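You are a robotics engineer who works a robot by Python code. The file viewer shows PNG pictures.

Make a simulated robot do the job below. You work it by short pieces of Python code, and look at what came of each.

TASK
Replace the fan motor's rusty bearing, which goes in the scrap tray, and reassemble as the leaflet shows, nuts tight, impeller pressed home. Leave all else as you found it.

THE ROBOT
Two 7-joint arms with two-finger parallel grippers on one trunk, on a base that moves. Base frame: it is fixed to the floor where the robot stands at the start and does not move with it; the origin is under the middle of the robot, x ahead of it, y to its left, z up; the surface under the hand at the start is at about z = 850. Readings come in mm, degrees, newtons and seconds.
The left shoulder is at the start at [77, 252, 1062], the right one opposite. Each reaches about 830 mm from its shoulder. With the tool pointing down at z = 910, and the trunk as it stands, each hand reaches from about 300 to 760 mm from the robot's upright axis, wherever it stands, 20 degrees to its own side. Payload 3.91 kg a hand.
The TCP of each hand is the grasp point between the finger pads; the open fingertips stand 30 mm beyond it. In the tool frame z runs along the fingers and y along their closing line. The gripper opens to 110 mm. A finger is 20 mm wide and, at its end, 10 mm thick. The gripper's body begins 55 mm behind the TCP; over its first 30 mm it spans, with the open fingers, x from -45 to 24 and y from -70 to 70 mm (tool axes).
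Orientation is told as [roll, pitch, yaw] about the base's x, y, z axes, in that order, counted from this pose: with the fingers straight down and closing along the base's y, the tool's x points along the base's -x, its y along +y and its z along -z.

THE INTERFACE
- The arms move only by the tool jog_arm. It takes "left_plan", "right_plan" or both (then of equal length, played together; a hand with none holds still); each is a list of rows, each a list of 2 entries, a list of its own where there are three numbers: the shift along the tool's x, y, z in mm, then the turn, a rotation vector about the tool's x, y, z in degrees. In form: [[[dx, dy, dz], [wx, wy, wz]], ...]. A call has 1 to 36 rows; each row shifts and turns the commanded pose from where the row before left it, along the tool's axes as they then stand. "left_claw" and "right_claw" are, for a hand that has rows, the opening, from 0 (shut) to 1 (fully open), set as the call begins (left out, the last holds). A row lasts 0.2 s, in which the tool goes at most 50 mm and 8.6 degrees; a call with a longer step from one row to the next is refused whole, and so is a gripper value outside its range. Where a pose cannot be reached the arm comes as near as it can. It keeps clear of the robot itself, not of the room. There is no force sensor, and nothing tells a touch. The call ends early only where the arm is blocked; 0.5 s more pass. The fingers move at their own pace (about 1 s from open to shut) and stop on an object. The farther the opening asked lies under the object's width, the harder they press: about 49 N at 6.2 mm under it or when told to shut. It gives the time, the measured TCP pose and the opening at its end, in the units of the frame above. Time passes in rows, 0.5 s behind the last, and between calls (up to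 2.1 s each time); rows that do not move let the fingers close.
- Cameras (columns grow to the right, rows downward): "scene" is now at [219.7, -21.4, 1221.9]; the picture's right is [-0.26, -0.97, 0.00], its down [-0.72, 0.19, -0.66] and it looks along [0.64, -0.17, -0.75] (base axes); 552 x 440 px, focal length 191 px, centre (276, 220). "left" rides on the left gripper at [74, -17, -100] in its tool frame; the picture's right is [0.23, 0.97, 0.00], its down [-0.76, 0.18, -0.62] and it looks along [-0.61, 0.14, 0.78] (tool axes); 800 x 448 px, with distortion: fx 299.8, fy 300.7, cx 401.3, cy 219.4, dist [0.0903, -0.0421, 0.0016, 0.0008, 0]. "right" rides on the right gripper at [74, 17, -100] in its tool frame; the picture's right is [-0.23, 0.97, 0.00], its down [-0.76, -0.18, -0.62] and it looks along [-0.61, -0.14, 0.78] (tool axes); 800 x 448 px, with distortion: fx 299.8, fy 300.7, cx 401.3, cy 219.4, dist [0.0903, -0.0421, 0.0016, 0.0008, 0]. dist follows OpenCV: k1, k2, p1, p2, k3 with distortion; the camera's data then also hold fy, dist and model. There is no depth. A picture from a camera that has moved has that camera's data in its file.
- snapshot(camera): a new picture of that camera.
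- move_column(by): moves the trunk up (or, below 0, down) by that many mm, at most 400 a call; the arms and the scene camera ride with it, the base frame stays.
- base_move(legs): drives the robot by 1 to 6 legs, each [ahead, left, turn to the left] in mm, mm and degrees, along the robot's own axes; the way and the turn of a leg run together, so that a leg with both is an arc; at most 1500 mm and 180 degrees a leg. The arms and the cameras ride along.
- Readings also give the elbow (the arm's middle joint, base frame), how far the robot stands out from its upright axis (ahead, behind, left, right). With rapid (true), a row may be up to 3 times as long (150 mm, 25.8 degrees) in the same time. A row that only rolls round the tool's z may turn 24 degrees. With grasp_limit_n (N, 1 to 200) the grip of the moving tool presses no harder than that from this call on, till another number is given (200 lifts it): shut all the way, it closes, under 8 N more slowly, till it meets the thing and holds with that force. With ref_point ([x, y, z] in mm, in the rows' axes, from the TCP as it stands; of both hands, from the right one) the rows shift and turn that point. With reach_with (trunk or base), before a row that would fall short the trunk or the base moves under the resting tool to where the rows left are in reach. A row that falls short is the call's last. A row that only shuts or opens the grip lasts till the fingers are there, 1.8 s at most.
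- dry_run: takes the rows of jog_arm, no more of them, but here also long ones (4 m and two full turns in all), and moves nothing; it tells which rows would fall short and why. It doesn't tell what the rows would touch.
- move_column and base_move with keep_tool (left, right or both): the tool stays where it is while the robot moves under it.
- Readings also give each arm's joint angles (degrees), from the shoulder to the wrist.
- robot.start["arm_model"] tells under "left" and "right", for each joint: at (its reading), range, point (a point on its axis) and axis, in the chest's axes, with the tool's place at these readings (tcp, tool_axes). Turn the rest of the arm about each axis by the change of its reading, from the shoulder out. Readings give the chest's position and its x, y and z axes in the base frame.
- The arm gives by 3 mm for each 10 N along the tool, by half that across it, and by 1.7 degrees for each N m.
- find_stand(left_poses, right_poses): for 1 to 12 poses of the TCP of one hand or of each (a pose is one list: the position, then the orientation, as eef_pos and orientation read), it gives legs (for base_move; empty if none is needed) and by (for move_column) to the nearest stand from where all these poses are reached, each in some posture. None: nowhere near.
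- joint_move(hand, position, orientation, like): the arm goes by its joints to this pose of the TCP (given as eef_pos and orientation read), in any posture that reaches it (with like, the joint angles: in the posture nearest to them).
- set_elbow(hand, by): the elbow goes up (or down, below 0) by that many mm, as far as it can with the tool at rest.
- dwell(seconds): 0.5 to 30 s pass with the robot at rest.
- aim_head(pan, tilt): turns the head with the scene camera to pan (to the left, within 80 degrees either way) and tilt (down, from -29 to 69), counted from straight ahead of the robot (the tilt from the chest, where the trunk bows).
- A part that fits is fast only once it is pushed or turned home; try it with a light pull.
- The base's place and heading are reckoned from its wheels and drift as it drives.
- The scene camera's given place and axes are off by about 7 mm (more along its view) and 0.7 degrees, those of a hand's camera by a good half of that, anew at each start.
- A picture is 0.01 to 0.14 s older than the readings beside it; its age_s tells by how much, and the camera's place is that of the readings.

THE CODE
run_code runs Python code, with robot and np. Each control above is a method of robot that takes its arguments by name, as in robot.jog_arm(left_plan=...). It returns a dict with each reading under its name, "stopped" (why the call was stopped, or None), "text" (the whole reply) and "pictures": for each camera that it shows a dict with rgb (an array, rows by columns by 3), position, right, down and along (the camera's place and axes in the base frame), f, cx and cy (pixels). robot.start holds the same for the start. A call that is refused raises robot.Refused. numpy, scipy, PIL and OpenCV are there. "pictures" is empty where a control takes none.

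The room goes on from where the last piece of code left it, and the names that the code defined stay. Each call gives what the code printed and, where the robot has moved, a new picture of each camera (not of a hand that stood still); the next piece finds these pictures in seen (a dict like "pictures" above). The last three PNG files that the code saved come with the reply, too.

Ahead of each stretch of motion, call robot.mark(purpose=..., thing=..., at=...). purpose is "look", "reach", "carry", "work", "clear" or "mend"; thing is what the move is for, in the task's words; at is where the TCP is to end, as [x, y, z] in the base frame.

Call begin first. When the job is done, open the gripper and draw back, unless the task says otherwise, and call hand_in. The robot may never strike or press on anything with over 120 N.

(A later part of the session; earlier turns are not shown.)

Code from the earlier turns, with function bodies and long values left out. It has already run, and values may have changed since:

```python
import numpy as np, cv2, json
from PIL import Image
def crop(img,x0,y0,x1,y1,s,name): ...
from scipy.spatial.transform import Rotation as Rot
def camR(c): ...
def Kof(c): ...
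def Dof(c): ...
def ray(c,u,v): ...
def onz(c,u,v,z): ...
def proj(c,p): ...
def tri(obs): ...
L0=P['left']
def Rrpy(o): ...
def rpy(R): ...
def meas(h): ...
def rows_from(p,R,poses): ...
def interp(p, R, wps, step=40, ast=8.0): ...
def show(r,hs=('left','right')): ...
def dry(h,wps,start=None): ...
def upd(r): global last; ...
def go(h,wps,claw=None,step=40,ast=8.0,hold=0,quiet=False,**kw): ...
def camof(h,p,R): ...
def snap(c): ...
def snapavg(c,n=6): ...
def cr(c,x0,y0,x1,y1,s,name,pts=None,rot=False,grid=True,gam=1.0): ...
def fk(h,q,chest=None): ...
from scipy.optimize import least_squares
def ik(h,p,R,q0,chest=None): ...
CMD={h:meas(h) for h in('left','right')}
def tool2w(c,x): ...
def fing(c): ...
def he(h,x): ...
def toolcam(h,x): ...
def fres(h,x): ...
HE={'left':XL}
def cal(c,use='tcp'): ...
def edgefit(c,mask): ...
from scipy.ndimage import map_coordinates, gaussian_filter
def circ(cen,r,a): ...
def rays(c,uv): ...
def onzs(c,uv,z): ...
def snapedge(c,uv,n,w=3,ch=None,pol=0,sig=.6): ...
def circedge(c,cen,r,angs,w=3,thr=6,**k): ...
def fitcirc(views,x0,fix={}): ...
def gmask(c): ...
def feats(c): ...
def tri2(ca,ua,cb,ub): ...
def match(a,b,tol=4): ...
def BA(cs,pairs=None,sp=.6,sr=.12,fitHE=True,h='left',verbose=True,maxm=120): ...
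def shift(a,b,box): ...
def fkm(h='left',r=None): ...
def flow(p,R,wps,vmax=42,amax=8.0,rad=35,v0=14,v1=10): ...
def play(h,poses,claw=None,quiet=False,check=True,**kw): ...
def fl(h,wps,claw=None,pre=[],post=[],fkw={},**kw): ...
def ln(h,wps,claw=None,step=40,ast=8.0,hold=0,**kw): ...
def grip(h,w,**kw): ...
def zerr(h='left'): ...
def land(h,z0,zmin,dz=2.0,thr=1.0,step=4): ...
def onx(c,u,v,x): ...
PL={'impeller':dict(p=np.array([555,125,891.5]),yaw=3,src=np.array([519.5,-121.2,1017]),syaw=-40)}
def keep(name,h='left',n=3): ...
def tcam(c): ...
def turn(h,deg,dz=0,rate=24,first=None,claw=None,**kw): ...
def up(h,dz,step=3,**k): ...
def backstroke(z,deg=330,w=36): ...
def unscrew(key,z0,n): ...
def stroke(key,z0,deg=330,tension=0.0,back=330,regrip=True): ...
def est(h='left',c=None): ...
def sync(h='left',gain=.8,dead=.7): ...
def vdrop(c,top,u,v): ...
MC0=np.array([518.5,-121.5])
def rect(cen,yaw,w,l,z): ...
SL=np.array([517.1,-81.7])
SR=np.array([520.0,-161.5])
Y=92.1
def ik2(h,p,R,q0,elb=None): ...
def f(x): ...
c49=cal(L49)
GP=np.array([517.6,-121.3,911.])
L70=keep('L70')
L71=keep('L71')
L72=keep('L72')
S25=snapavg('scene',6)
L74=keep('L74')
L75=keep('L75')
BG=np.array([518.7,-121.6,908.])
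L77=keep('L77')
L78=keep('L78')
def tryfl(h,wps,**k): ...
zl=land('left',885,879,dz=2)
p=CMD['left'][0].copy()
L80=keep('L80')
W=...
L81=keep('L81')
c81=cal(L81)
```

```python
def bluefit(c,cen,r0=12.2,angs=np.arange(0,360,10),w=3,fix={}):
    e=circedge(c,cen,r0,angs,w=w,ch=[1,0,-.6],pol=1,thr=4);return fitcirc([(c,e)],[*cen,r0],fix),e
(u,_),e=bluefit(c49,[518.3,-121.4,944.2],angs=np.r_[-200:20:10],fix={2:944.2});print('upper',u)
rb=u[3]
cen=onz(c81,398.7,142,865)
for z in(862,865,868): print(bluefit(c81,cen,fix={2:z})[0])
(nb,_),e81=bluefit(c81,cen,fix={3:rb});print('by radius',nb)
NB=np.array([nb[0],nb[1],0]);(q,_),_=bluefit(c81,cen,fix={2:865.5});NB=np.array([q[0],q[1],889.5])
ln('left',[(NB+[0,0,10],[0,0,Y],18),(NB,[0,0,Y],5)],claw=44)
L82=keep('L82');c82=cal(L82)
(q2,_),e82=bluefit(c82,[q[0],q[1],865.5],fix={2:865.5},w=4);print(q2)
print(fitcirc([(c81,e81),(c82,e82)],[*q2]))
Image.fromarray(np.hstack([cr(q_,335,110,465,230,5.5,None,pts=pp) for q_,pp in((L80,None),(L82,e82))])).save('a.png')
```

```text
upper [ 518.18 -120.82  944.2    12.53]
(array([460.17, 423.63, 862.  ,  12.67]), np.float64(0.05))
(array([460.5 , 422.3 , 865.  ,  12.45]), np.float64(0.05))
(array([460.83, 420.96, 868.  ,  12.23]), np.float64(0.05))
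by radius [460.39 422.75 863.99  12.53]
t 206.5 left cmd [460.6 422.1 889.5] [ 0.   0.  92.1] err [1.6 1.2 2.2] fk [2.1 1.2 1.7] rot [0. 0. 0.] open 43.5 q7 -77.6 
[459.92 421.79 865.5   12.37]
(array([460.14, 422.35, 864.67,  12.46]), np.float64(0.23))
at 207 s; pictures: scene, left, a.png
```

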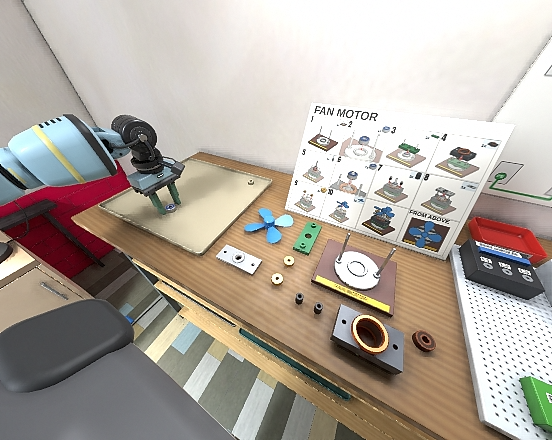

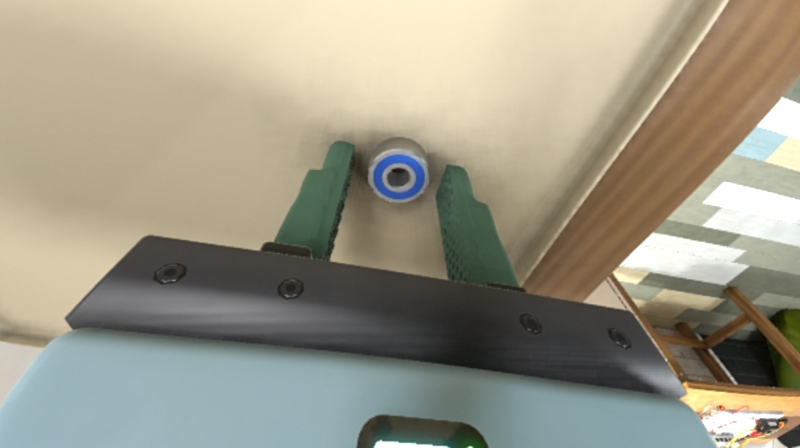

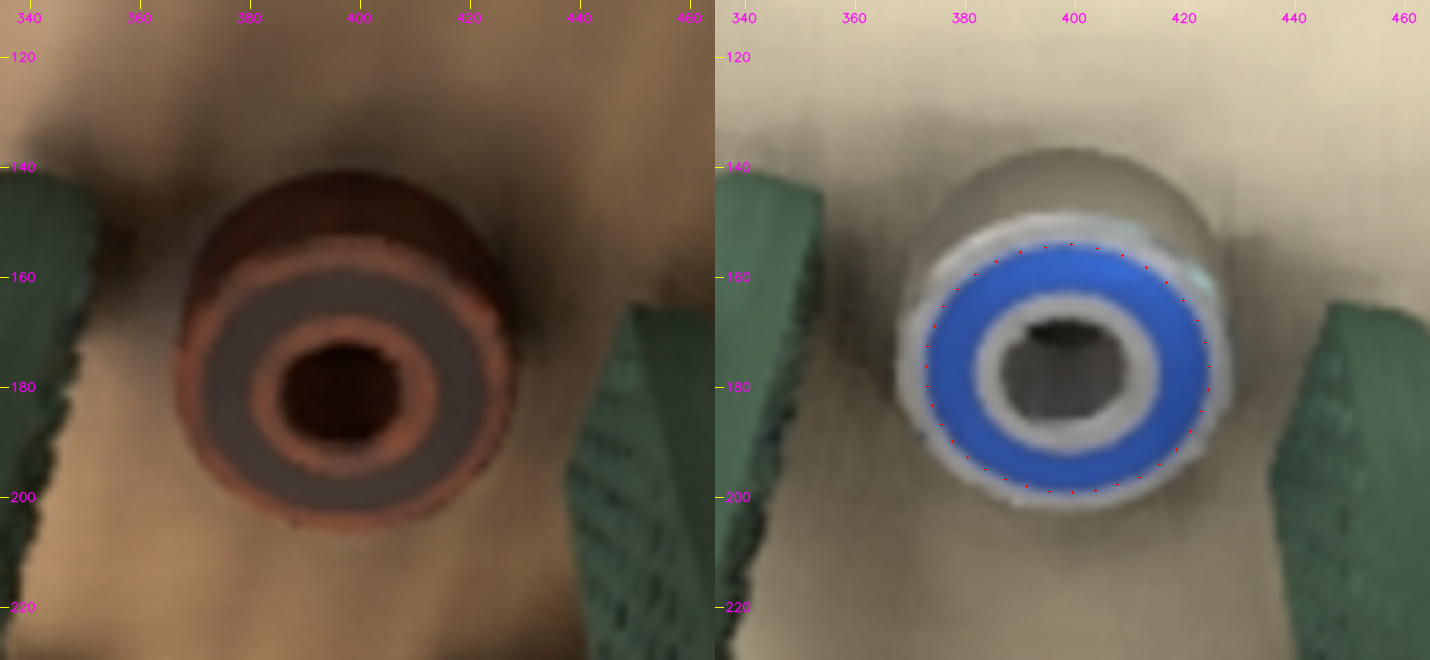

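```python
ln('left',[([460.1,422.3,887.5],[0,0,Y])],check=False)
grip('left',0);L83=keep('L83')
robot.mark(purpose="carry",thing="new bearing",at=[518.7,-121.6,908])
W=[([460.1,422.3,940],[0,0,Y],20),([500,60,1020],[0,0,Y],80),([518.7,-121.6,1020],[0,0,Y],20),([518.7,-121.6,930],[0,0,Y])]
fl('left',W,fkw=dict(vmax=46))
sync()
L84=keep('L84')
Image.fromarray(np.hstack([cr(q,335,90,465,230,5.5,None,gam=1.) for q in(L78,L84)])).save('a.png')
```

```text
t 207.0 left cmd [460.1 422.3 887.5] [ 0.   0.  92.1] err [-0.1  1.1  2.6] fk [0.9 1.1 2.2] rot [0. 0. 0.] open 43.5 q7 -77.6 
t 207.8 left cmd [460.1 422.3 887.5] [ 0.   0.  92.1] err [-0.1  1.1  2.7] fk [1.  1.3 3.1] rot [ 0.  -0.1 -0. ] open 28.6 q7 -77.6 
t 211.8 left cmd [ 518.7 -121.6  930. ] [ 0.   0.  92.1] err [2.1 0.7 2.3] fk [1.7 1.6 0.9] rot [ 0.  -0.1 -0. ] open 28.6 q7 -14.6 
sync [ 0.7 -0.3  0.9] -> [0.  0.  0.8]
at 212 s; pictures: scene, left, a.png
```

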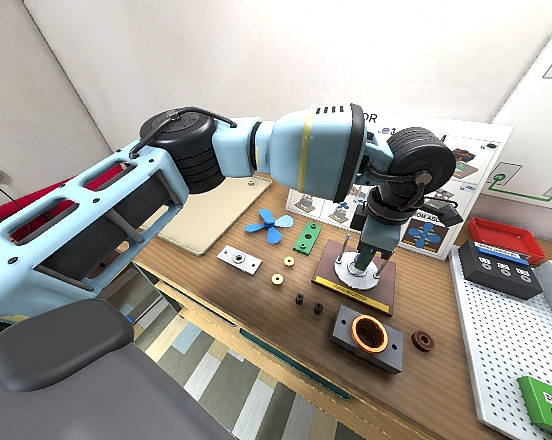

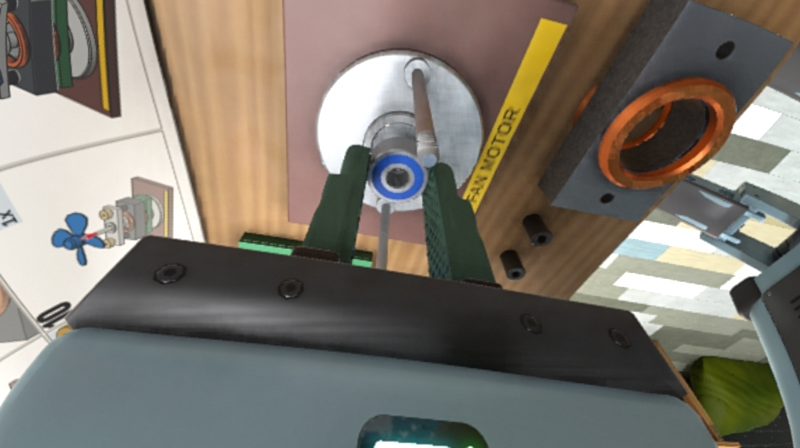

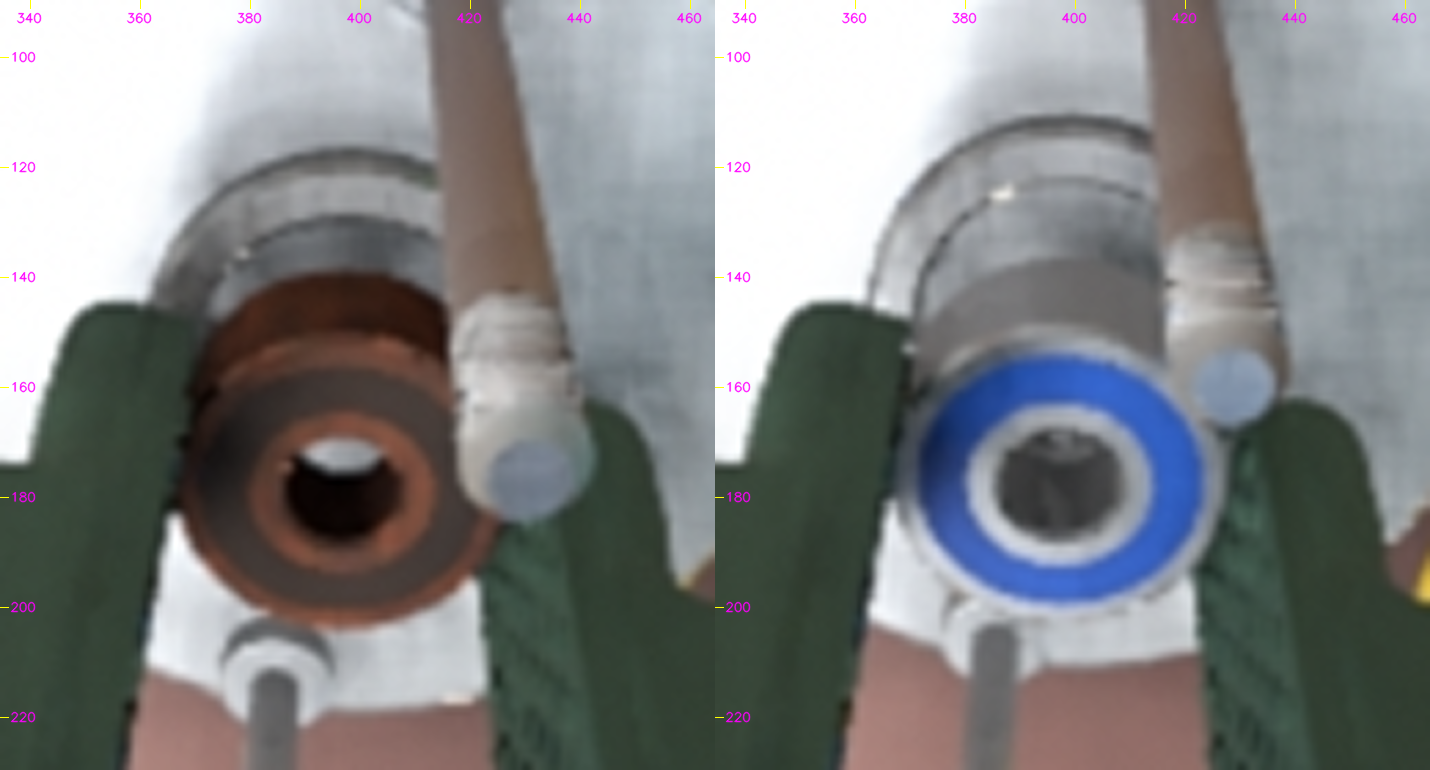

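```python
def shifted(c,d):
    e=dict(c);e['position']=c['position']+d;return e
DISC=dict(z=870.,r=46.9)
def discpts(c,angs=None):
    angs=angs if angs is not None else list(range(-70,20,6))+list(range(175,250,6))
    return circedge(c,[*MC0,DISC['z']],DISC['r'],angs,w=4,ch=[0,1,0],pol=-1,thr=8)
def locate(c,pts=[],discs=None,prior=1.5,verbose=True):
    def f(d):
        e=shifted(c,d);rs=[d/prior]
        for X,uv in pts: rs.append((proj(e,X)-uv)/.4)
        if discs is not None: rs.append((np.linalg.norm(onzs(e,discs,DISC['z'])[:,:2]-MC0,axis=1)-DISC['r'])/.6)
        return np.concatenate(rs)
    s=least_squares(f,np.zeros(3),loss='soft_l1')
    if verbose: print(c['name'],'offset',s.x.round(2),'true',(c['tcp'][0]+s.x).round(2),'res',np.abs(s.fun[3:]).mean().round(2))
    return s.x
SRT=np.r_[SR,961.];SLT=np.r_[SL,961.]
for q,uv in[(L75,(421,135.3)),(L77,(430.7,213.3)),(L78,(431,177)),(L84,(428.7,160))]:
    c=cal(q);e=discpts(c);d=locate(c,[(SRT,uv)],e)
    print('    disc',fitcirc([(shifted(c,d),e)],[*MC0,870,47],{2:870}))
c=cal(L84);cr(L84,300,30,500,230,5,'a.png',pts=discpts(c))
t=tcam(L84);(nbt,_),e=bluefit(t,[0,0,24],angs=np.r_[-180:30:10],fix={3:12.45},w=4);print('new in hand',nbt)
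t=tcam(L78);print('old in hand',onz(t,397.3,179.5,23.3))
```

```text
L75 offset [-0.44 -1.12  1.72] true [ 517.86 -122.72  946.11] res 0.26
    disc (array([ 518.43, -121.22,  870.  ,   47.02]), np.float64(0.11))
L77 offset [-0.47 -1.74  1.1 ] true [ 518.23 -123.34  909.1 ] res 0.26
    disc (array([ 518.35, -121.59,  870.  ,   46.92]), np.float64(0.09))
L78 offset [ 0.65 -1.6   1.69] true [ 519.35 -123.2   923.69] res 0.24
    disc (array([ 518.51, -121.27,  870.  ,   46.97]), np.float64(0.12))
L84 offset [ 0.78 -1.58  1.61] true [ 519.48 -123.18  932.37] res 0.33
    disc (array([ 518.35, -121.28,  870.  ,   47.02]), np.float64(0.14))
new in hand [-0.16  0.11 24.3  12.45]
old in hand [-0.37  0.2  23.3 ]
at 212 s; pictures: a.png
```

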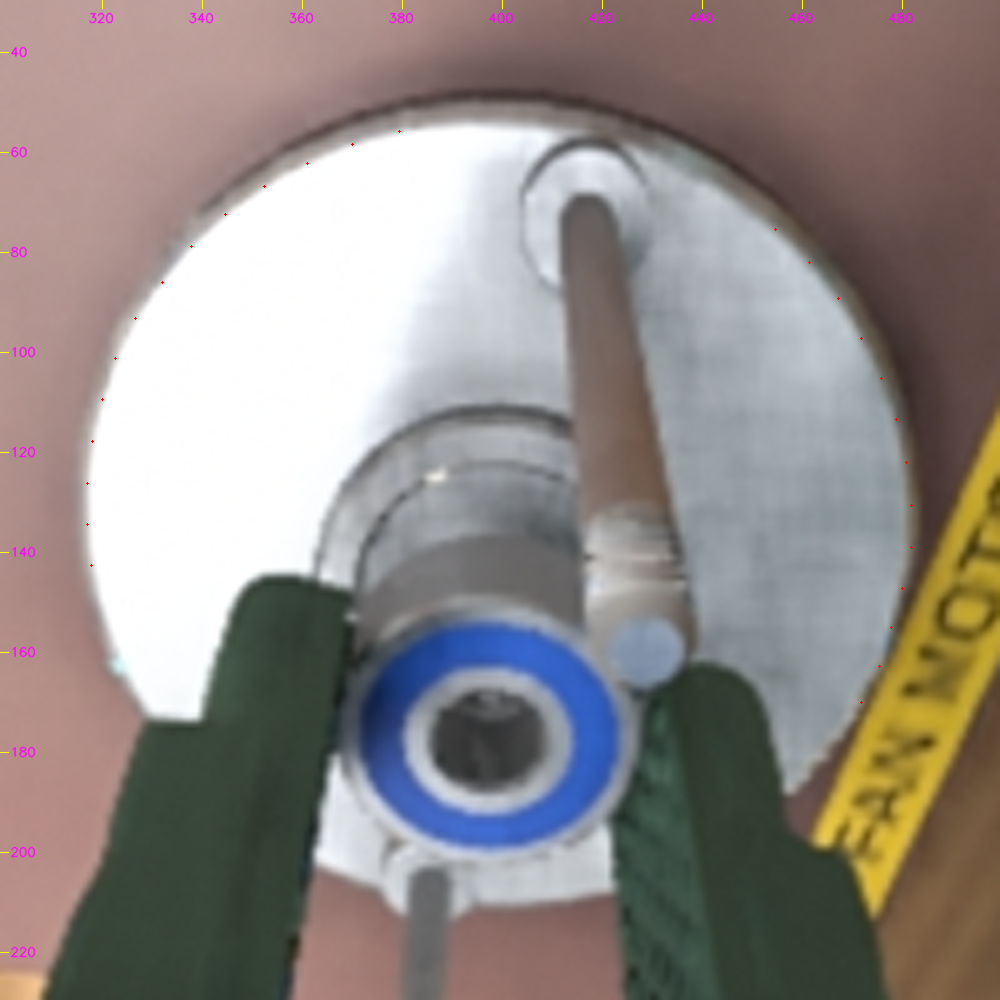

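```python
b0=zerr()
ln('left',[([517.7,-121.6,920],[0,0,Y],6),([517.7,-121.6,907.5],[0,0,Y],3)])
L85=keep('L85');print(b0,zerr())
Image.fromarray(np.hstack([cr(q,335,100,465,230,5.5,None,gam=1.) for q in(L77,L85)])).save('a.png')
```

```text
t 213.6 left cmd [ 517.7 -121.6  907.5] [ 0.   0.  92.1] err [2.4 2.7 1.6] fk [ 1.5  2.5 -0.4] rot [ 0.  -0.1 -0. ] open 28.6 q7 -14.1 
0.5456062042266012 0.20043057455245616
at 214 s; pictures: scene, left, a.png
```

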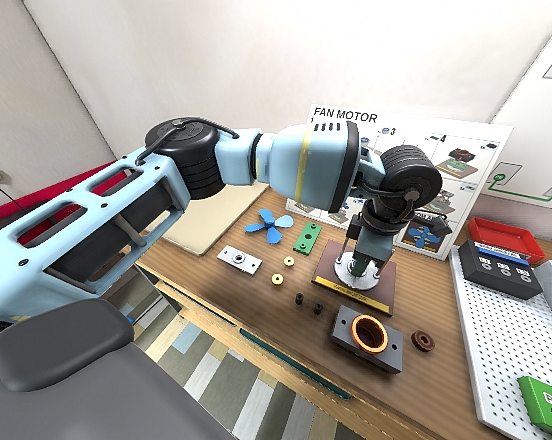

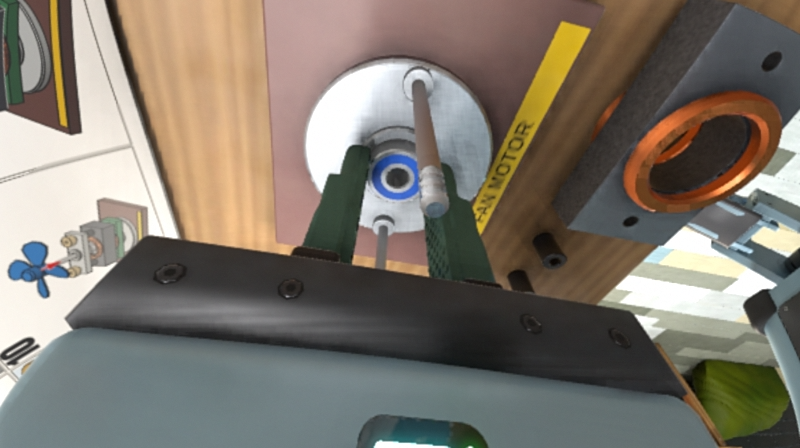

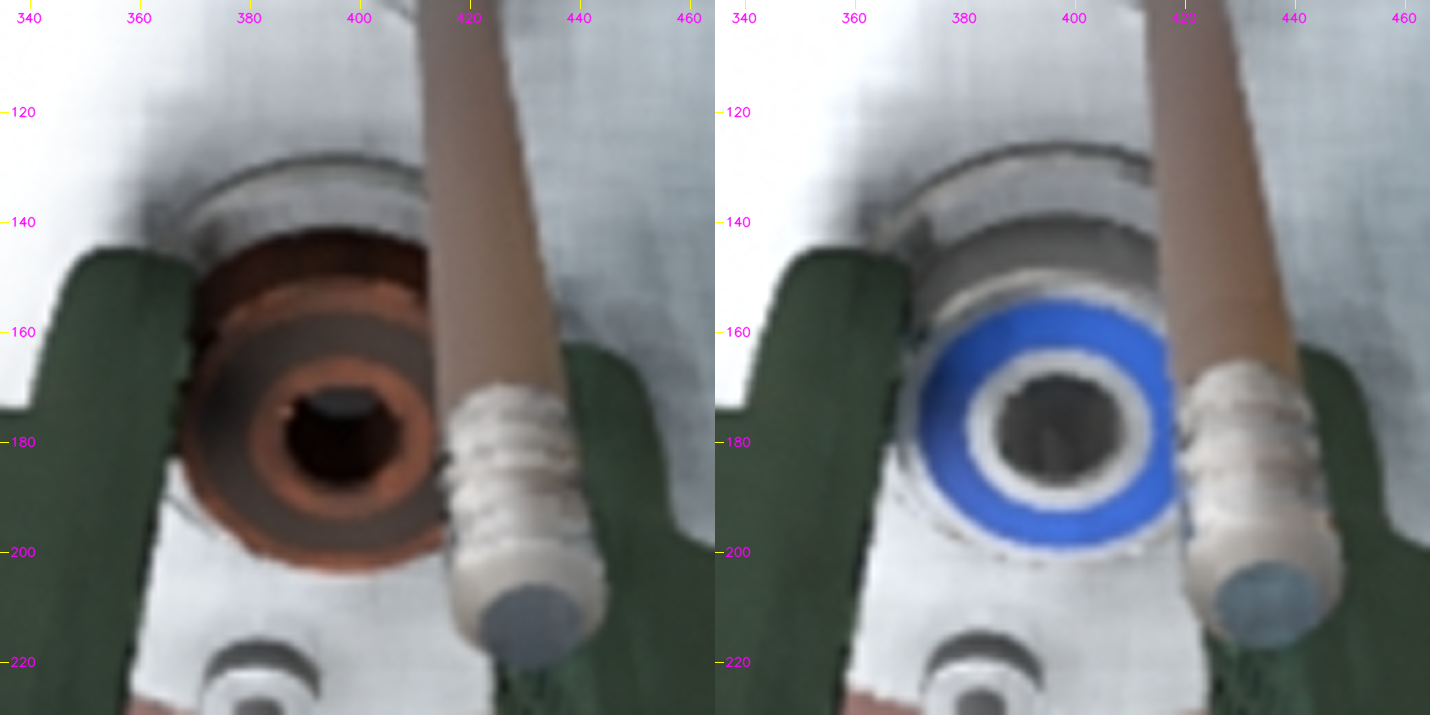

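```python
robot.mark(purpose="work",thing="new bearing",at=[517.7,-121.6,907])
up('left',-5,step=2.5,hold=1)
L86=keep('L86');print(zerr())
print('ring',shift(L85,L86,(365,115,412,140)),'bearing',shift(L85,L86,(375,152,415,200)),'stud',shift(L85,L86,(420,190,452,222)))
for q,uv in[(L85,(435,209.5))]:
    c=cal(q);d=locate(c,[(SRT,uv)],discpts(c))
Image.fromarray(np.hstack([cr(q,335,100,465,230,5.5,None,gam=1.) for q in(L85,L86)])).save('a.png')
```

```text
t 214.3 left cmd [ 517.7 -121.6  902.5] [ 0.   0.  92.1] err [2.2 1.7 5.5] fk [1.7 1.9 6.3] rot [ 0.1 -0.1 -0. ] open 28.6 q7 -14.2 
6.047039465829016
ring (array([-0.15,  0.76]), 0.98) bearing (array([0.02, 0.02]), 1.0) stud (array([0.29, 2.69]), 0.98)
L85 offset [ 0.99 -0.45  1.4 ] true [ 518.69 -122.05  908.9 ] res 0.46
at 214 s; pictures: scene, a.png
```

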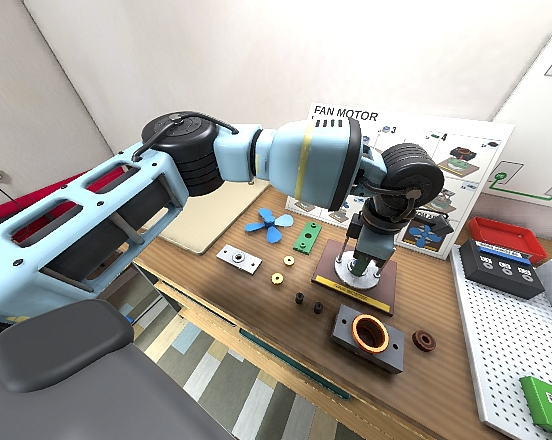

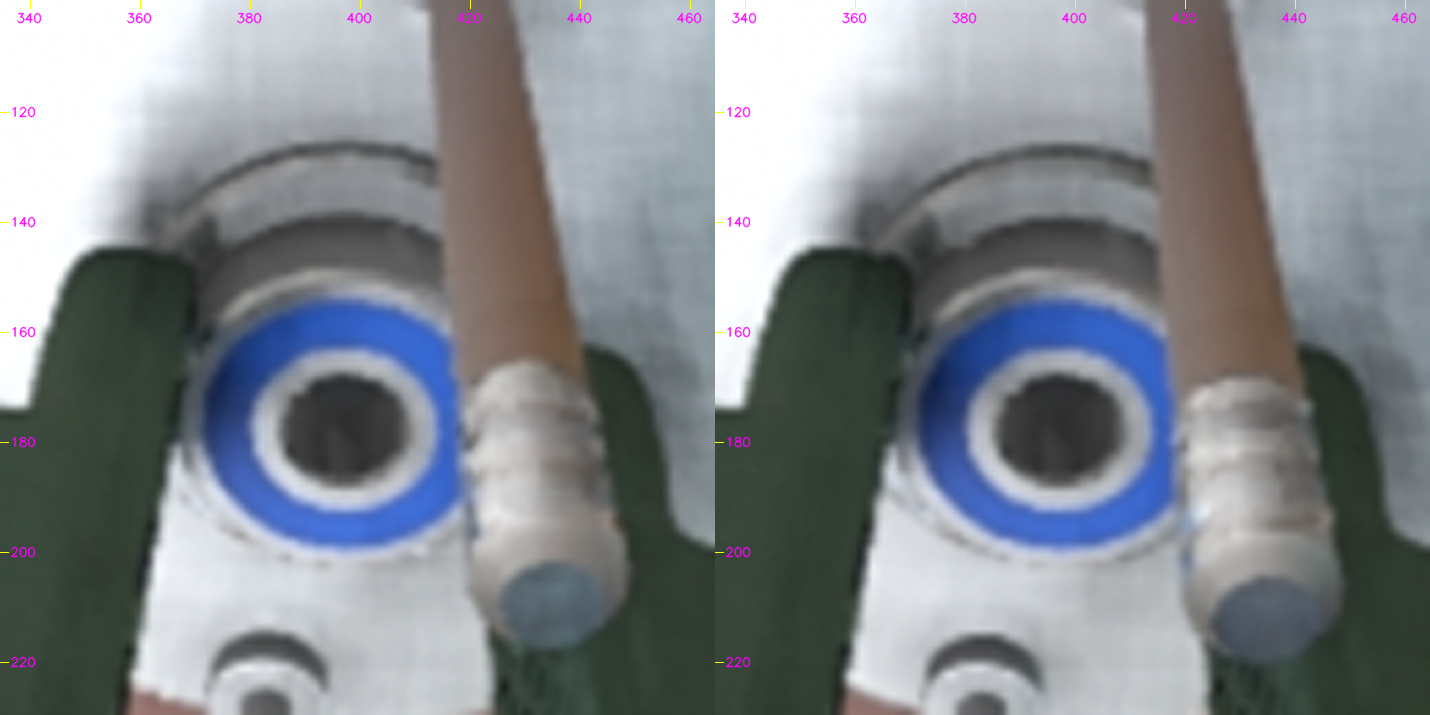

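```python
robot.mark(purpose="clear",thing="new bearing",at=[518,-121.6,945])
up('left',4.5,step=5,claw=54,hold=1)
ln('left',[([518.0,-121.6,945],[0,0,Y])],step=19)
L87=keep('L87')
robot.mark(purpose="reach",thing="green plate",at=PL['green']['p'].tolist())
g=PL['green']['p']
fl('left',[([518,-121.6,1005],[0,0,Y],15),([g[0]-10,g[1]-10,1005],[0,0,30],40),([g[0],g[1],935],[0,0,2.1],15),([g[0],g[1],895],[0,0,2.1])],post=[(g+[0,0,0],[0,0,2.1],6)])
L88=keep('L88');print(shift(L74,L88,(365,60,440,240)))
Image.fromarray(np.hstack([cr(q,345,90,455,200,6,None,gam=1.2) for q in(L75,L87)])).save('a.png')
Image.fromarray(np.hstack([cr(q,310,20,510,270,3.4,None,gam=.9) for q in(L74,L88)])).save('b.png')
```

```text
t 215.2 left cmd [ 517.7 -121.6  907. ] [ 0.   0.  92.1] err [3.4 0.6 2.4] fk [2.3 2.3 2.3] rot [ 0.1 -0.1 -0. ] open 53.7 q7 -14.1 
t 216.1 left cmd [ 518.  -121.6  945. ] [ 0.   0.  92.1] err [1.6 1.6 1.8] fk [2.1 1.8 3. ] rot [ 0.1 -0.1 -0. ] open 53.7 q7 -14.8 
t 220.1 left cmd [563.9  10.9 883.5] [0.  0.  2.1] err [4.  1.7 0.5] fk [2.7 2.  2.7] rot [-0.   0.1  0.1] open 53.7 q7 -119.1 
(array([-1.15, -3.03]), 0.98)
at 220 s; pictures: scene, left, a.png, b.png
```

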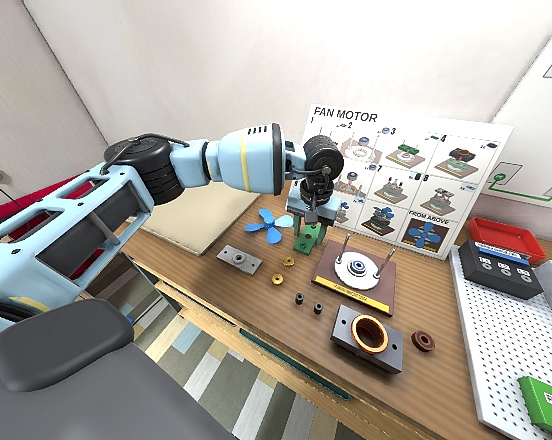

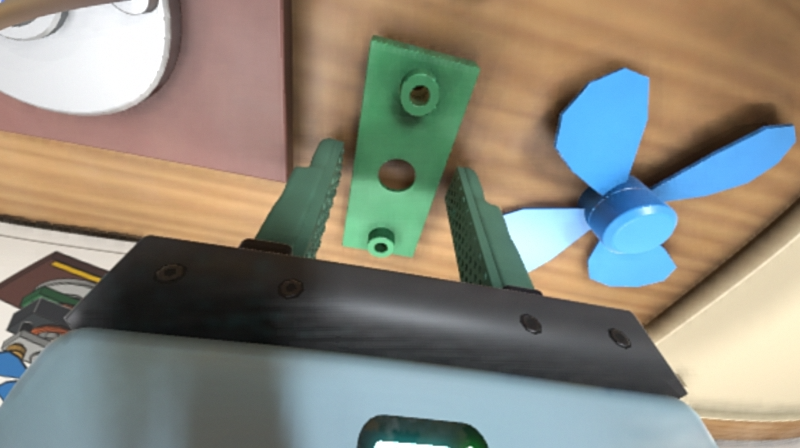

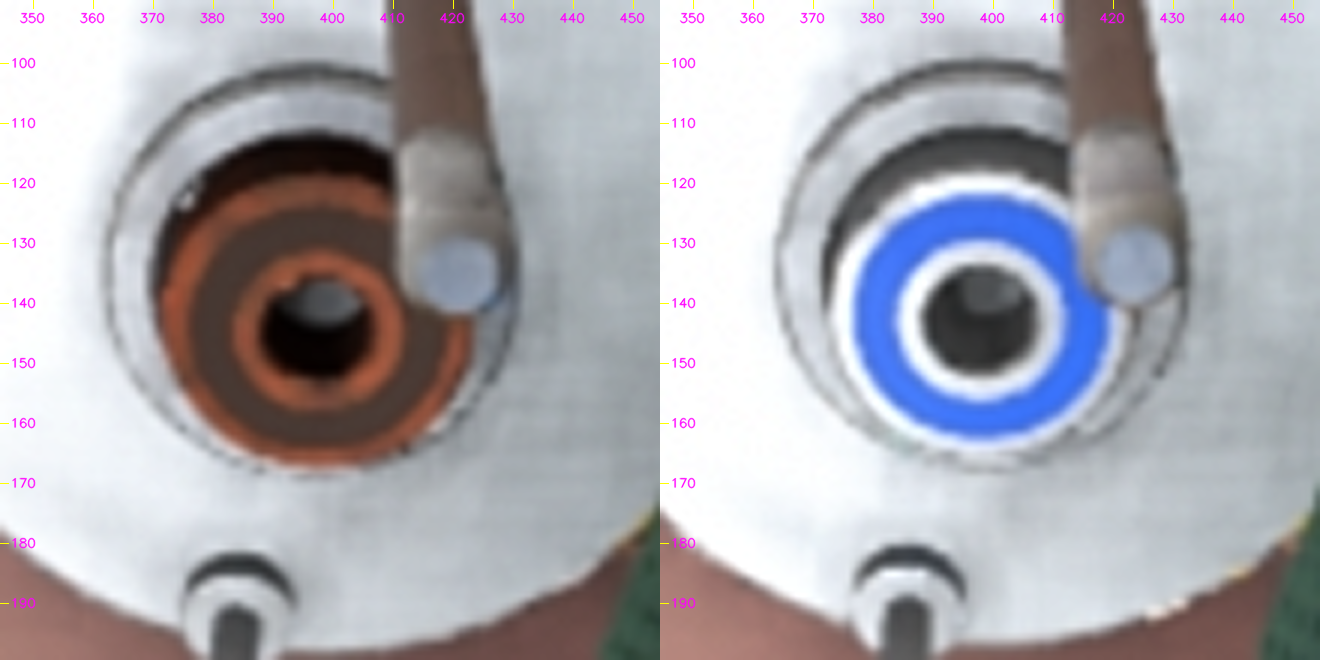

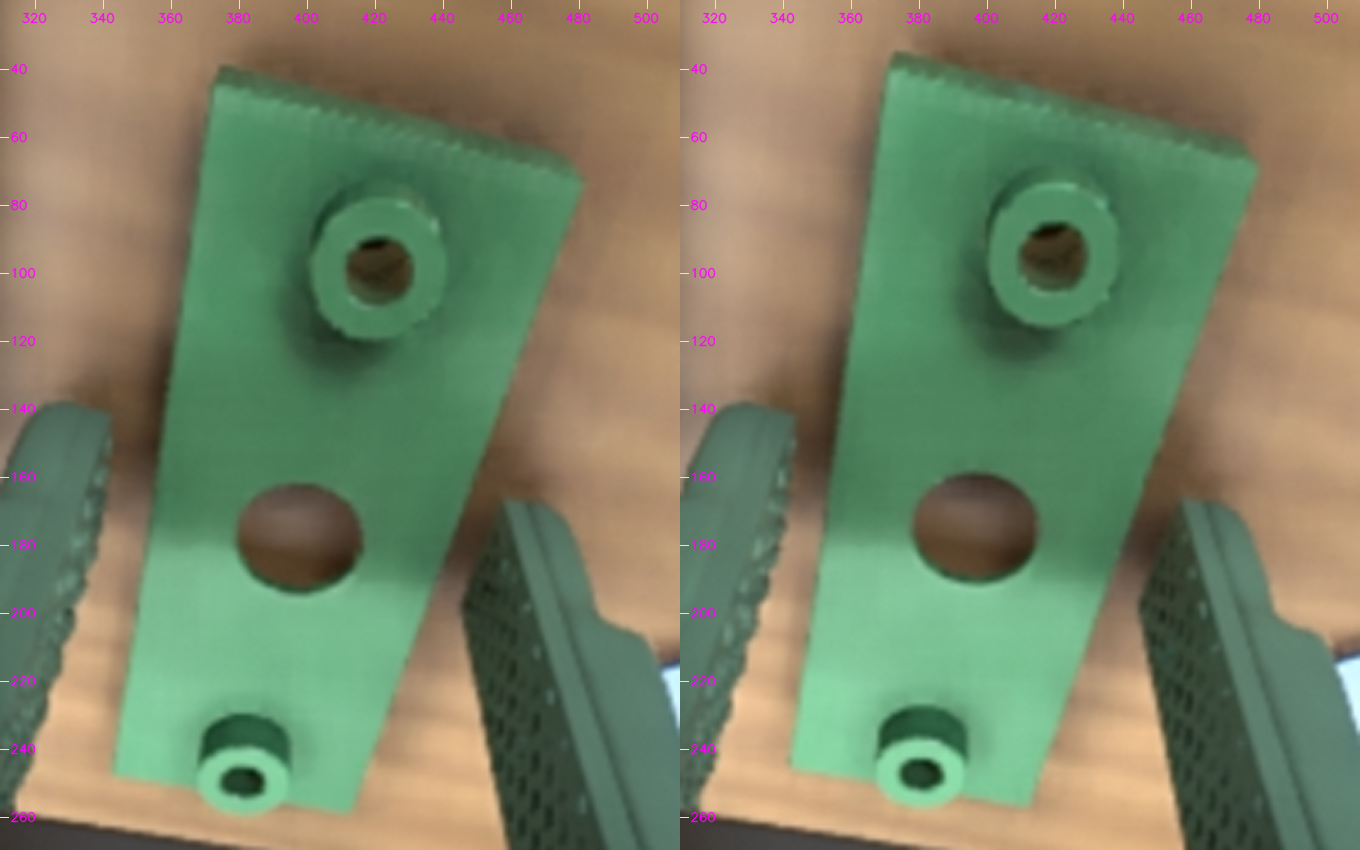

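```python
def gm(c):
    if 'gm' not in c:
        im=np.log(c['rgb'].astype(np.float32)+12);g=0
        for k in range(3):
            b=gaussian_filter(im[...,k],.8);g=g+cv2.Sobel(b,cv2.CV_32F,1,0)**2+cv2.Sobel(b,cv2.CV_32F,0,1)**2
        c['gm']=(g**.35).astype(np.float32)
    return c['gm']
def pshift(a,b,uv,hs=9,sr=8,guess=(0,0)):
    A=cv2.getRectSubPix(gm(a),(2*hs+1,2*hs+1),(float(uv[0]),float(uv[1])))
    B=cv2.getRectSubPix(gm(b),(2*(hs+sr)+1,2*(hs+sr)+1),(float(uv[0]+guess[0]),float(uv[1]+guess[1])))
    k=5;A=cv2.resize(A,None,fx=k,fy=k,interpolation=cv2.INTER_CUBIC);B=cv2.resize(B,None,fx=k,fy=k,interpolation=cv2.INTER_CUBIC)
    m=cv2.matchTemplate(B,A,cv2.TM_CCOEFF_NORMED);_,v,_,l=cv2.minMaxLoc(m)
    return np.array(l)/k-sr+guess,v
def reg(a,b,feats_,yaw=False,verbose=True,pz=3.0,guess=np.zeros(3)):
    """feats_: (u,v,tool z in a[,half size]); returns the object's shift in tool axes from picture a to b"""
    t=toolcam(a['hand'],HE[a['hand']]);X=[];U=[];Wt=[]
    for f_ in feats_:
        x=onz(t,*f_[:3]);g=proj(t,x+guess)-f_[:2];s,v=pshift(a,b,f_[:2],f_[3] if len(f_)>3 else 9,guess=g);X.append(x);U.append(np.array(f_[:2])+s);Wt.append(max(v,.05)**3)
    X=np.array(X);U=np.array(U);Wt=np.array(Wt)
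    def f(d):
        Y_=X@Rot.from_euler('z',d[3],degrees=True).as_matrix().T+d[:3]
        return np.r_[((proj(t,Y_)-U)*Wt[:,None]/.3).ravel(),(d[2]-guess[2])/pz,d[3]/(3 if yaw else .01)]
    s=least_squares(f,np.r_[guess,0],loss='soft_l1')
    if verbose: print(a['name'],'->',b['name'],'shift',s.x.round(2),'res px',(np.abs(s.fun[:-2]).reshape(-1,2).max(1)*.3/Wt).round(1),'q',(Wt**(1/3)).round(2))
    return s.x
FG=[(373.5,44,23.5),(480,73,23.5),(420.5,99.5,14.5,14),(397,177,23.5,21),(380.5,250,14.5,10),(413,257,23.5,6)]
d0=reg(L71,L74,FG,yaw=True);d=reg(L71,L88,FG,yaw=True)
def nudge(h,dt,claw=None,hold=0,dyaw=0):
    p,R=CMD[h];return ln(h,[(p+R@np.array(dt),rpy(R@Rot.from_euler('z',dyaw,degrees=True).as_matrix()))],claw=claw,hold=hold,check=False)
```

```text
L71 -> L74 shift [ 0.41  0.15 -0.46 -0.13] res px [0.2 0.4 1.3 0.3 0.3 0.1] q [0.84 0.84 0.59 0.53 0.52 0.98]
L71 -> L88 shift [ 1.49 -0.56 -0.13 -0.22] res px [0.5 0.8 0.9 0.6 0.5 0.2] q [0.84 0.82 0.57 0.57 0.52 0.97]
at 220 s; pictures: none, as the robot has not moved
```

```python
nudge('left',[1.5,-0.5,0]);grip('left',0);L89=keep('L89');dG=reg(L71,L89,FG,yaw=True)
robot.mark(purpose="carry",thing="green plate",at=GP.tolist())
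p=CMD['left'][0]
fl('left',[([p[0],p[1],935],[0,0,2.1],15),([p[0]-10,p[1]-10,1018],[0,0,35],40),([517.6,-121.3,1018],[0,0,Y],14),([517.6,-121.3,1001],[0,0,Y])])
sync()
L90=keep('L90');dG=reg(L71,L90,FG,yaw=True)
Image.fromarray(np.hstack([cr(q,325,15,505,190,4,None,gam=.9) for q in(L72,L90)])).save('a.png')
```

```text
t 220.7 left cmd [562.4  10.3 883.5] [0.  0.  2.1] err [3.5 3.8 1.5] fk [2.3 2.7 2.7] rot [-0.1  0.1  0.1] open 53.7 q7 -118.8 
t 221.6 left cmd [562.4  10.3 883.5] [0.  0.  2.1] err [3.7 3.8 1.5] fk [2.5 3.  1.9] rot [-0.1  0.1  0.1] open 41.6 q7 -118.8 
L71 -> L89 shift [-0.14  0.01 -0.1   0.07] res px [0.3 0.6 1.1 0.4 0.3 0.1] q [0.85 0.81 0.59 0.52 0.54 0.98]
t 225.1 left cmd [ 517.6 -121.3 1001. ] [ 0.   0.  92.1] err [2.3 1.8 2.5] fk [2.7 1.7 4.3] rot [0.3 0.1 0.2] open 41.6 q7 -16.0 
sync [0.7 0.1 1.8] -> [0.6 0.  1.4]
L71 -> L90 shift [-0.44  0.14  0.29  0.15] res px [0.1 0.6 1.3 0.7 0.7 0. ] q [0.76 0.59 0.44 0.51 0.49 0.96]
at 225 s; pictures: scene, left, a.png
```

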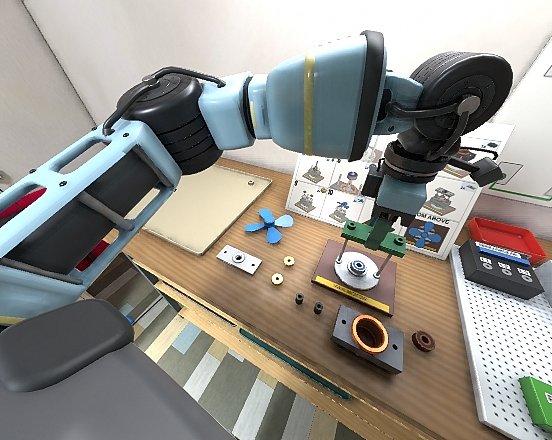

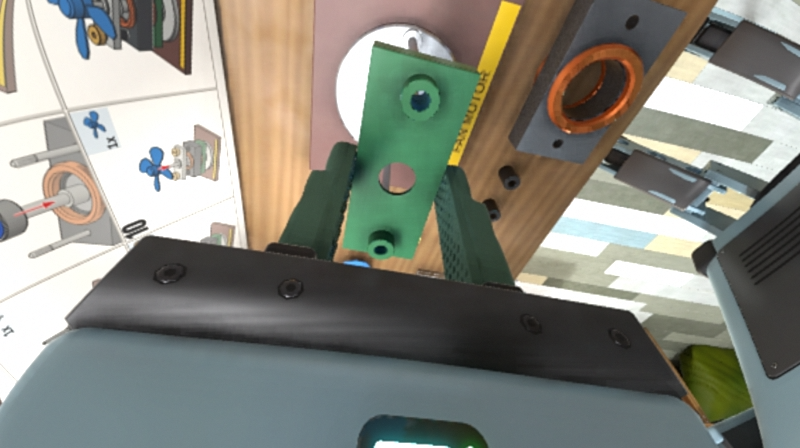

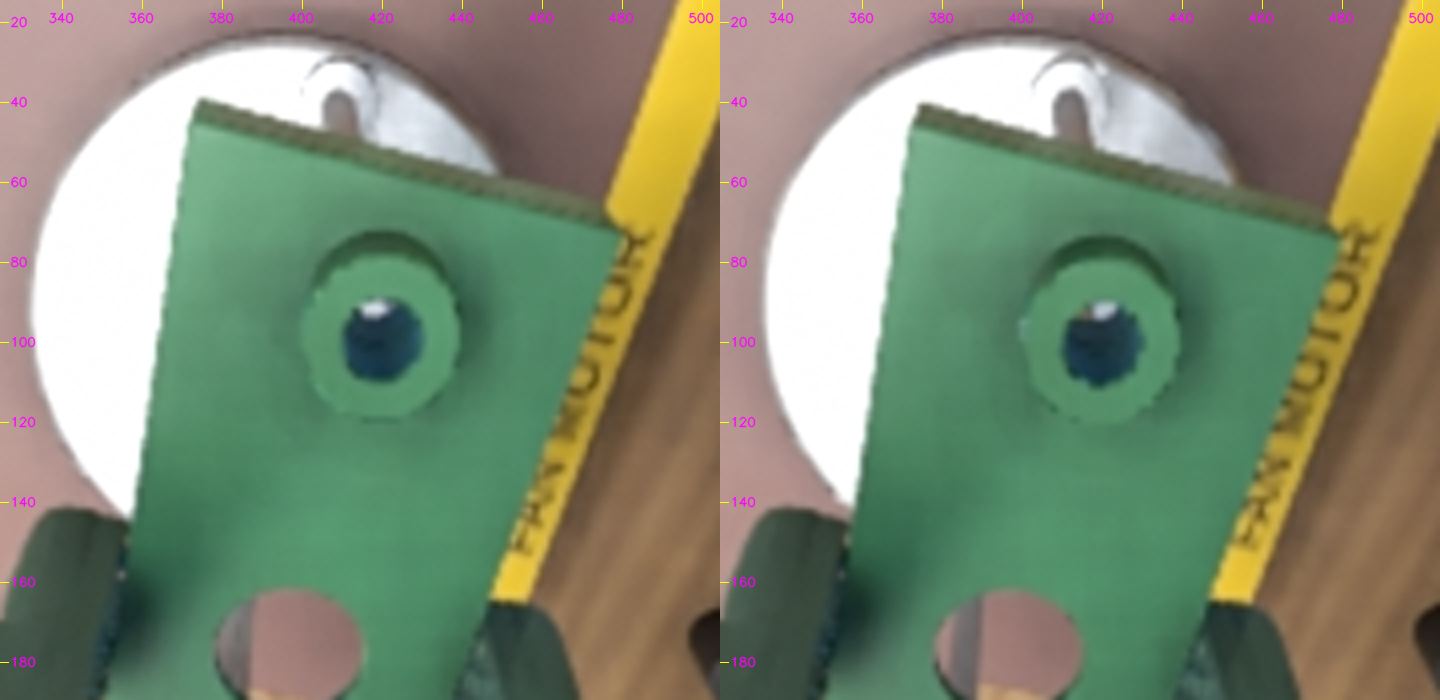

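```python
t=tcam(L90);hole=onz(t,420,100.3,14.8);far=onz(t,380.3,250,14.8);print('holes',hole,far)
for z in(40,42,44):print(z,'tip',onz(t,420.6,90,z))
print('collar',onz(t,412.5,41.3,1002.4-876.5))
c=cal(L90);e=discpts(c,list(range(-80,40,6)));d=locate(c,[(SRT,(420.6,90))],e)
c=cal(L72);e=discpts(c,list(range(-80,40,6)));d=locate(c,[(SRT,(418,89.6))],e)
c=cal(L71);e=discpts(c,list(range(-60,10,6)));d=locate(c,[(SRT,(427.3,164.5))],e)
```

```text
holes [39.73  0.09 14.8 ] [-40.27  -0.27  14.8 ]
40 tip [36.58  2.43 40.  ]
42 tip [36.05  2.68 42.  ]
44 tip [35.52  2.92 44.  ]
collar [ 41.03  -0.03 125.9 ]
L90 offset [ 1.02  1.37 -5.63] true [ 519.21 -119.93  996.77] res 1.82
L72 offset [ 0.2   1.58 -9.36] true [ 517.8  -119.72  991.64] res 1.6
L71 offset [ 0.51 -0.39 -0.31] true [ 518.11 -121.69  926.69] res 0.21
at 225 s; pictures: none, as the robot has not moved
```

```python
def calm(q):
    q2=dict(q);q2['tcp']=(q['tcp'][0],q['meas'][1]);c=cal(q2);return c
for q,angs in[(L70,range(-60,10,6)),(L71,range(-60,10,6)),(L72,range(-90,40,6)),(L90,range(-90,40,6))]:
    for c in(cal(q),calm(q)):
        e=discpts(c,list(angs));u,res=fitcirc([(c,e)],[*MC0,870,47],{2:870,3:47});print(q['name'],'hand true',(q['tcp'][0][:2]+MC0-u[:2]).round(2),res,len(e),end=' | ')
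    print()
```

```text
L70 hand true [ 518.26 -121.64] 0.11 12 | L70 hand true [ 518.24 -121.53] 0.12 12 | 
L71 hand true [ 517.98 -122.18] 0.05 12 | L71 hand true [ 518.09 -121.86] 0.05 12 | 
L72 hand true [ 516.48 -121.42] 0.15 22 | L72 hand true [ 516.95 -120.97] 0.14 22 | 
L90 hand true [ 518.46 -120.87] 0.2 22 | L90 hand true [ 518.74 -121.41] 0.15 22 |
at 225 s; pictures: none, as the robot has not moved
```

```python
p=CMD['left'][0]+[0,-0.7,0];b0=zerr()
ln('left',[([p[0],p[1],988],[0,0,Y])],step=3.5)
L91=keep('L91');print(b0,zerr());reg(L90,L91,FG,yaw=True)
cr(L91,325,15,505,270,4,'a.png',gam=.9)
```

```text
t 226.4 left cmd [ 518.2 -122.   988. ] [ 0.   0.  92.1] err [1.8 1.4 0.3] fk [2.6 2.  2.6] rot [0.3 0.1 0.1] open 41.6 q7 -15.7 
2.3880524924639985 1.9054977825837796
L90 -> L91 shift [-0.02  0.02  0.05  0.07] res px [0.4 6.5 0.3 0.2 0.1 0.1] q [0.76 0.52 0.95 0.86 0.99 0.96]
at 226 s; pictures: scene, left, a.png
```

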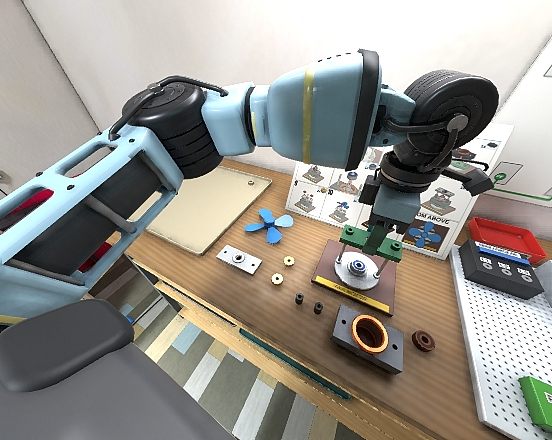

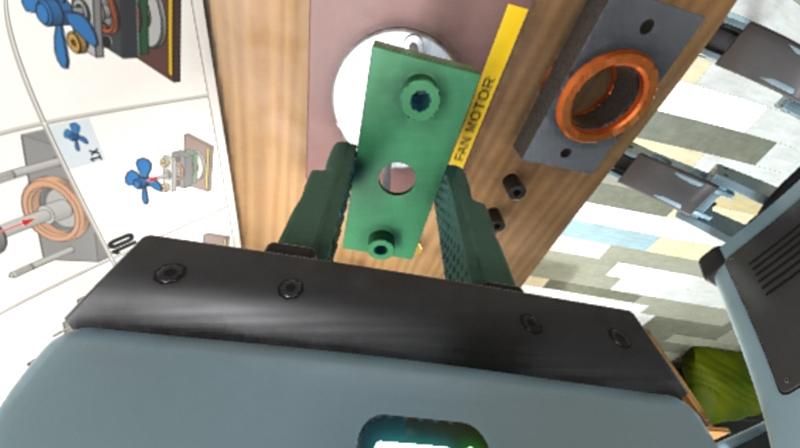

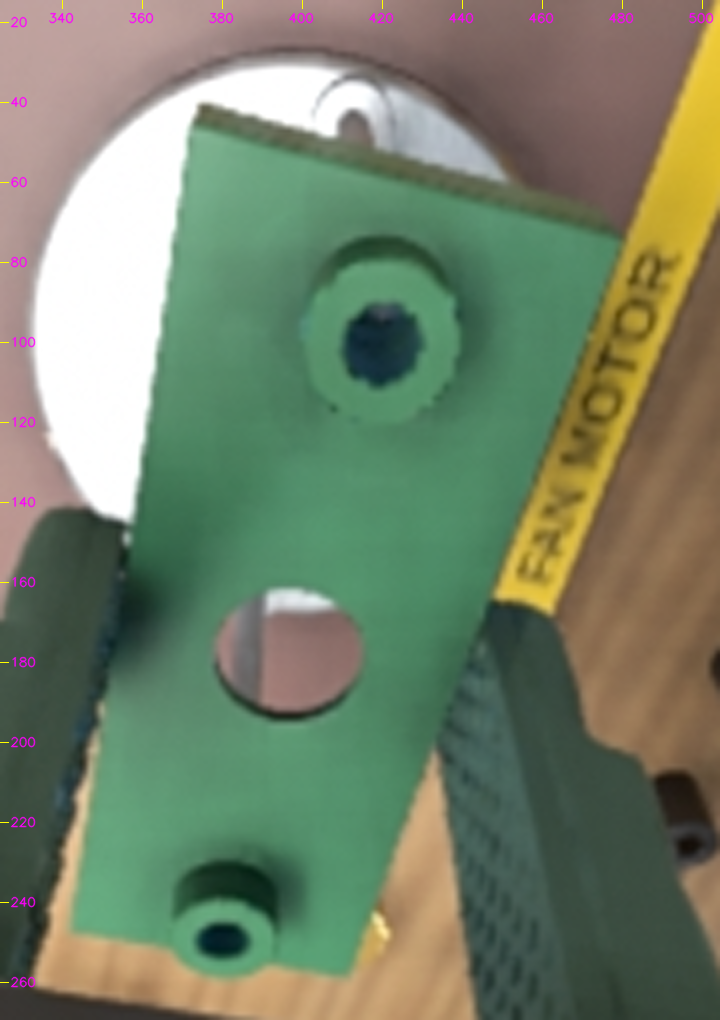

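```python
ln('left',[([p[0],p[1],926],[0,0,Y])],step=9)
L92=keep('L92');print(zerr());reg(L90,L92,FG,yaw=True)
ln('left',[([p[0],p[1],909],[0,0,Y])],step=3.5)
L93=keep('L93');print(zerr());reg(L90,L93,FG,yaw=True)
Image.fromarray(np.hstack([cr(q,310,20,510,270,3.5,None,gam=.9) for q in(L70,L93)])).save('a.png')
```

```text
t 228.1 left cmd [ 518.2 -122.   926. ] [ 0.   0.  92.1] err [3.1 1.2 1. ] fk [1.9 1.4 0.4] rot [0.3 0.1 0.1] open 41.6 q7 -14.3 
0.614771565527235
L90 -> L92 shift [ 0.07 -0.13 -0.05  0.03] res px [0.1 1.2 1.2 0.6 0.1 0. ] q [0.8  0.59 0.56 0.54 0.57 0.96]
t 229.6 left cmd [ 518.2 -122.   909. ] [ 0.   0.  92.1] err [3.  0.2 3.2] fk [2.  3.3 2.6] rot [-0.1 -0.   0.2] open 41.6 q7 -14.1 
2.75440773569494
L90 -> L93 shift [ 0.02 -0.2  -0.2   0.18] res px [0.1 1.4 1.3 0.7 0.4 0.8] q [0.82 0.6  0.57 0.62 0.58 0.74]
at 230 s; pictures: scene, left, a.png
```

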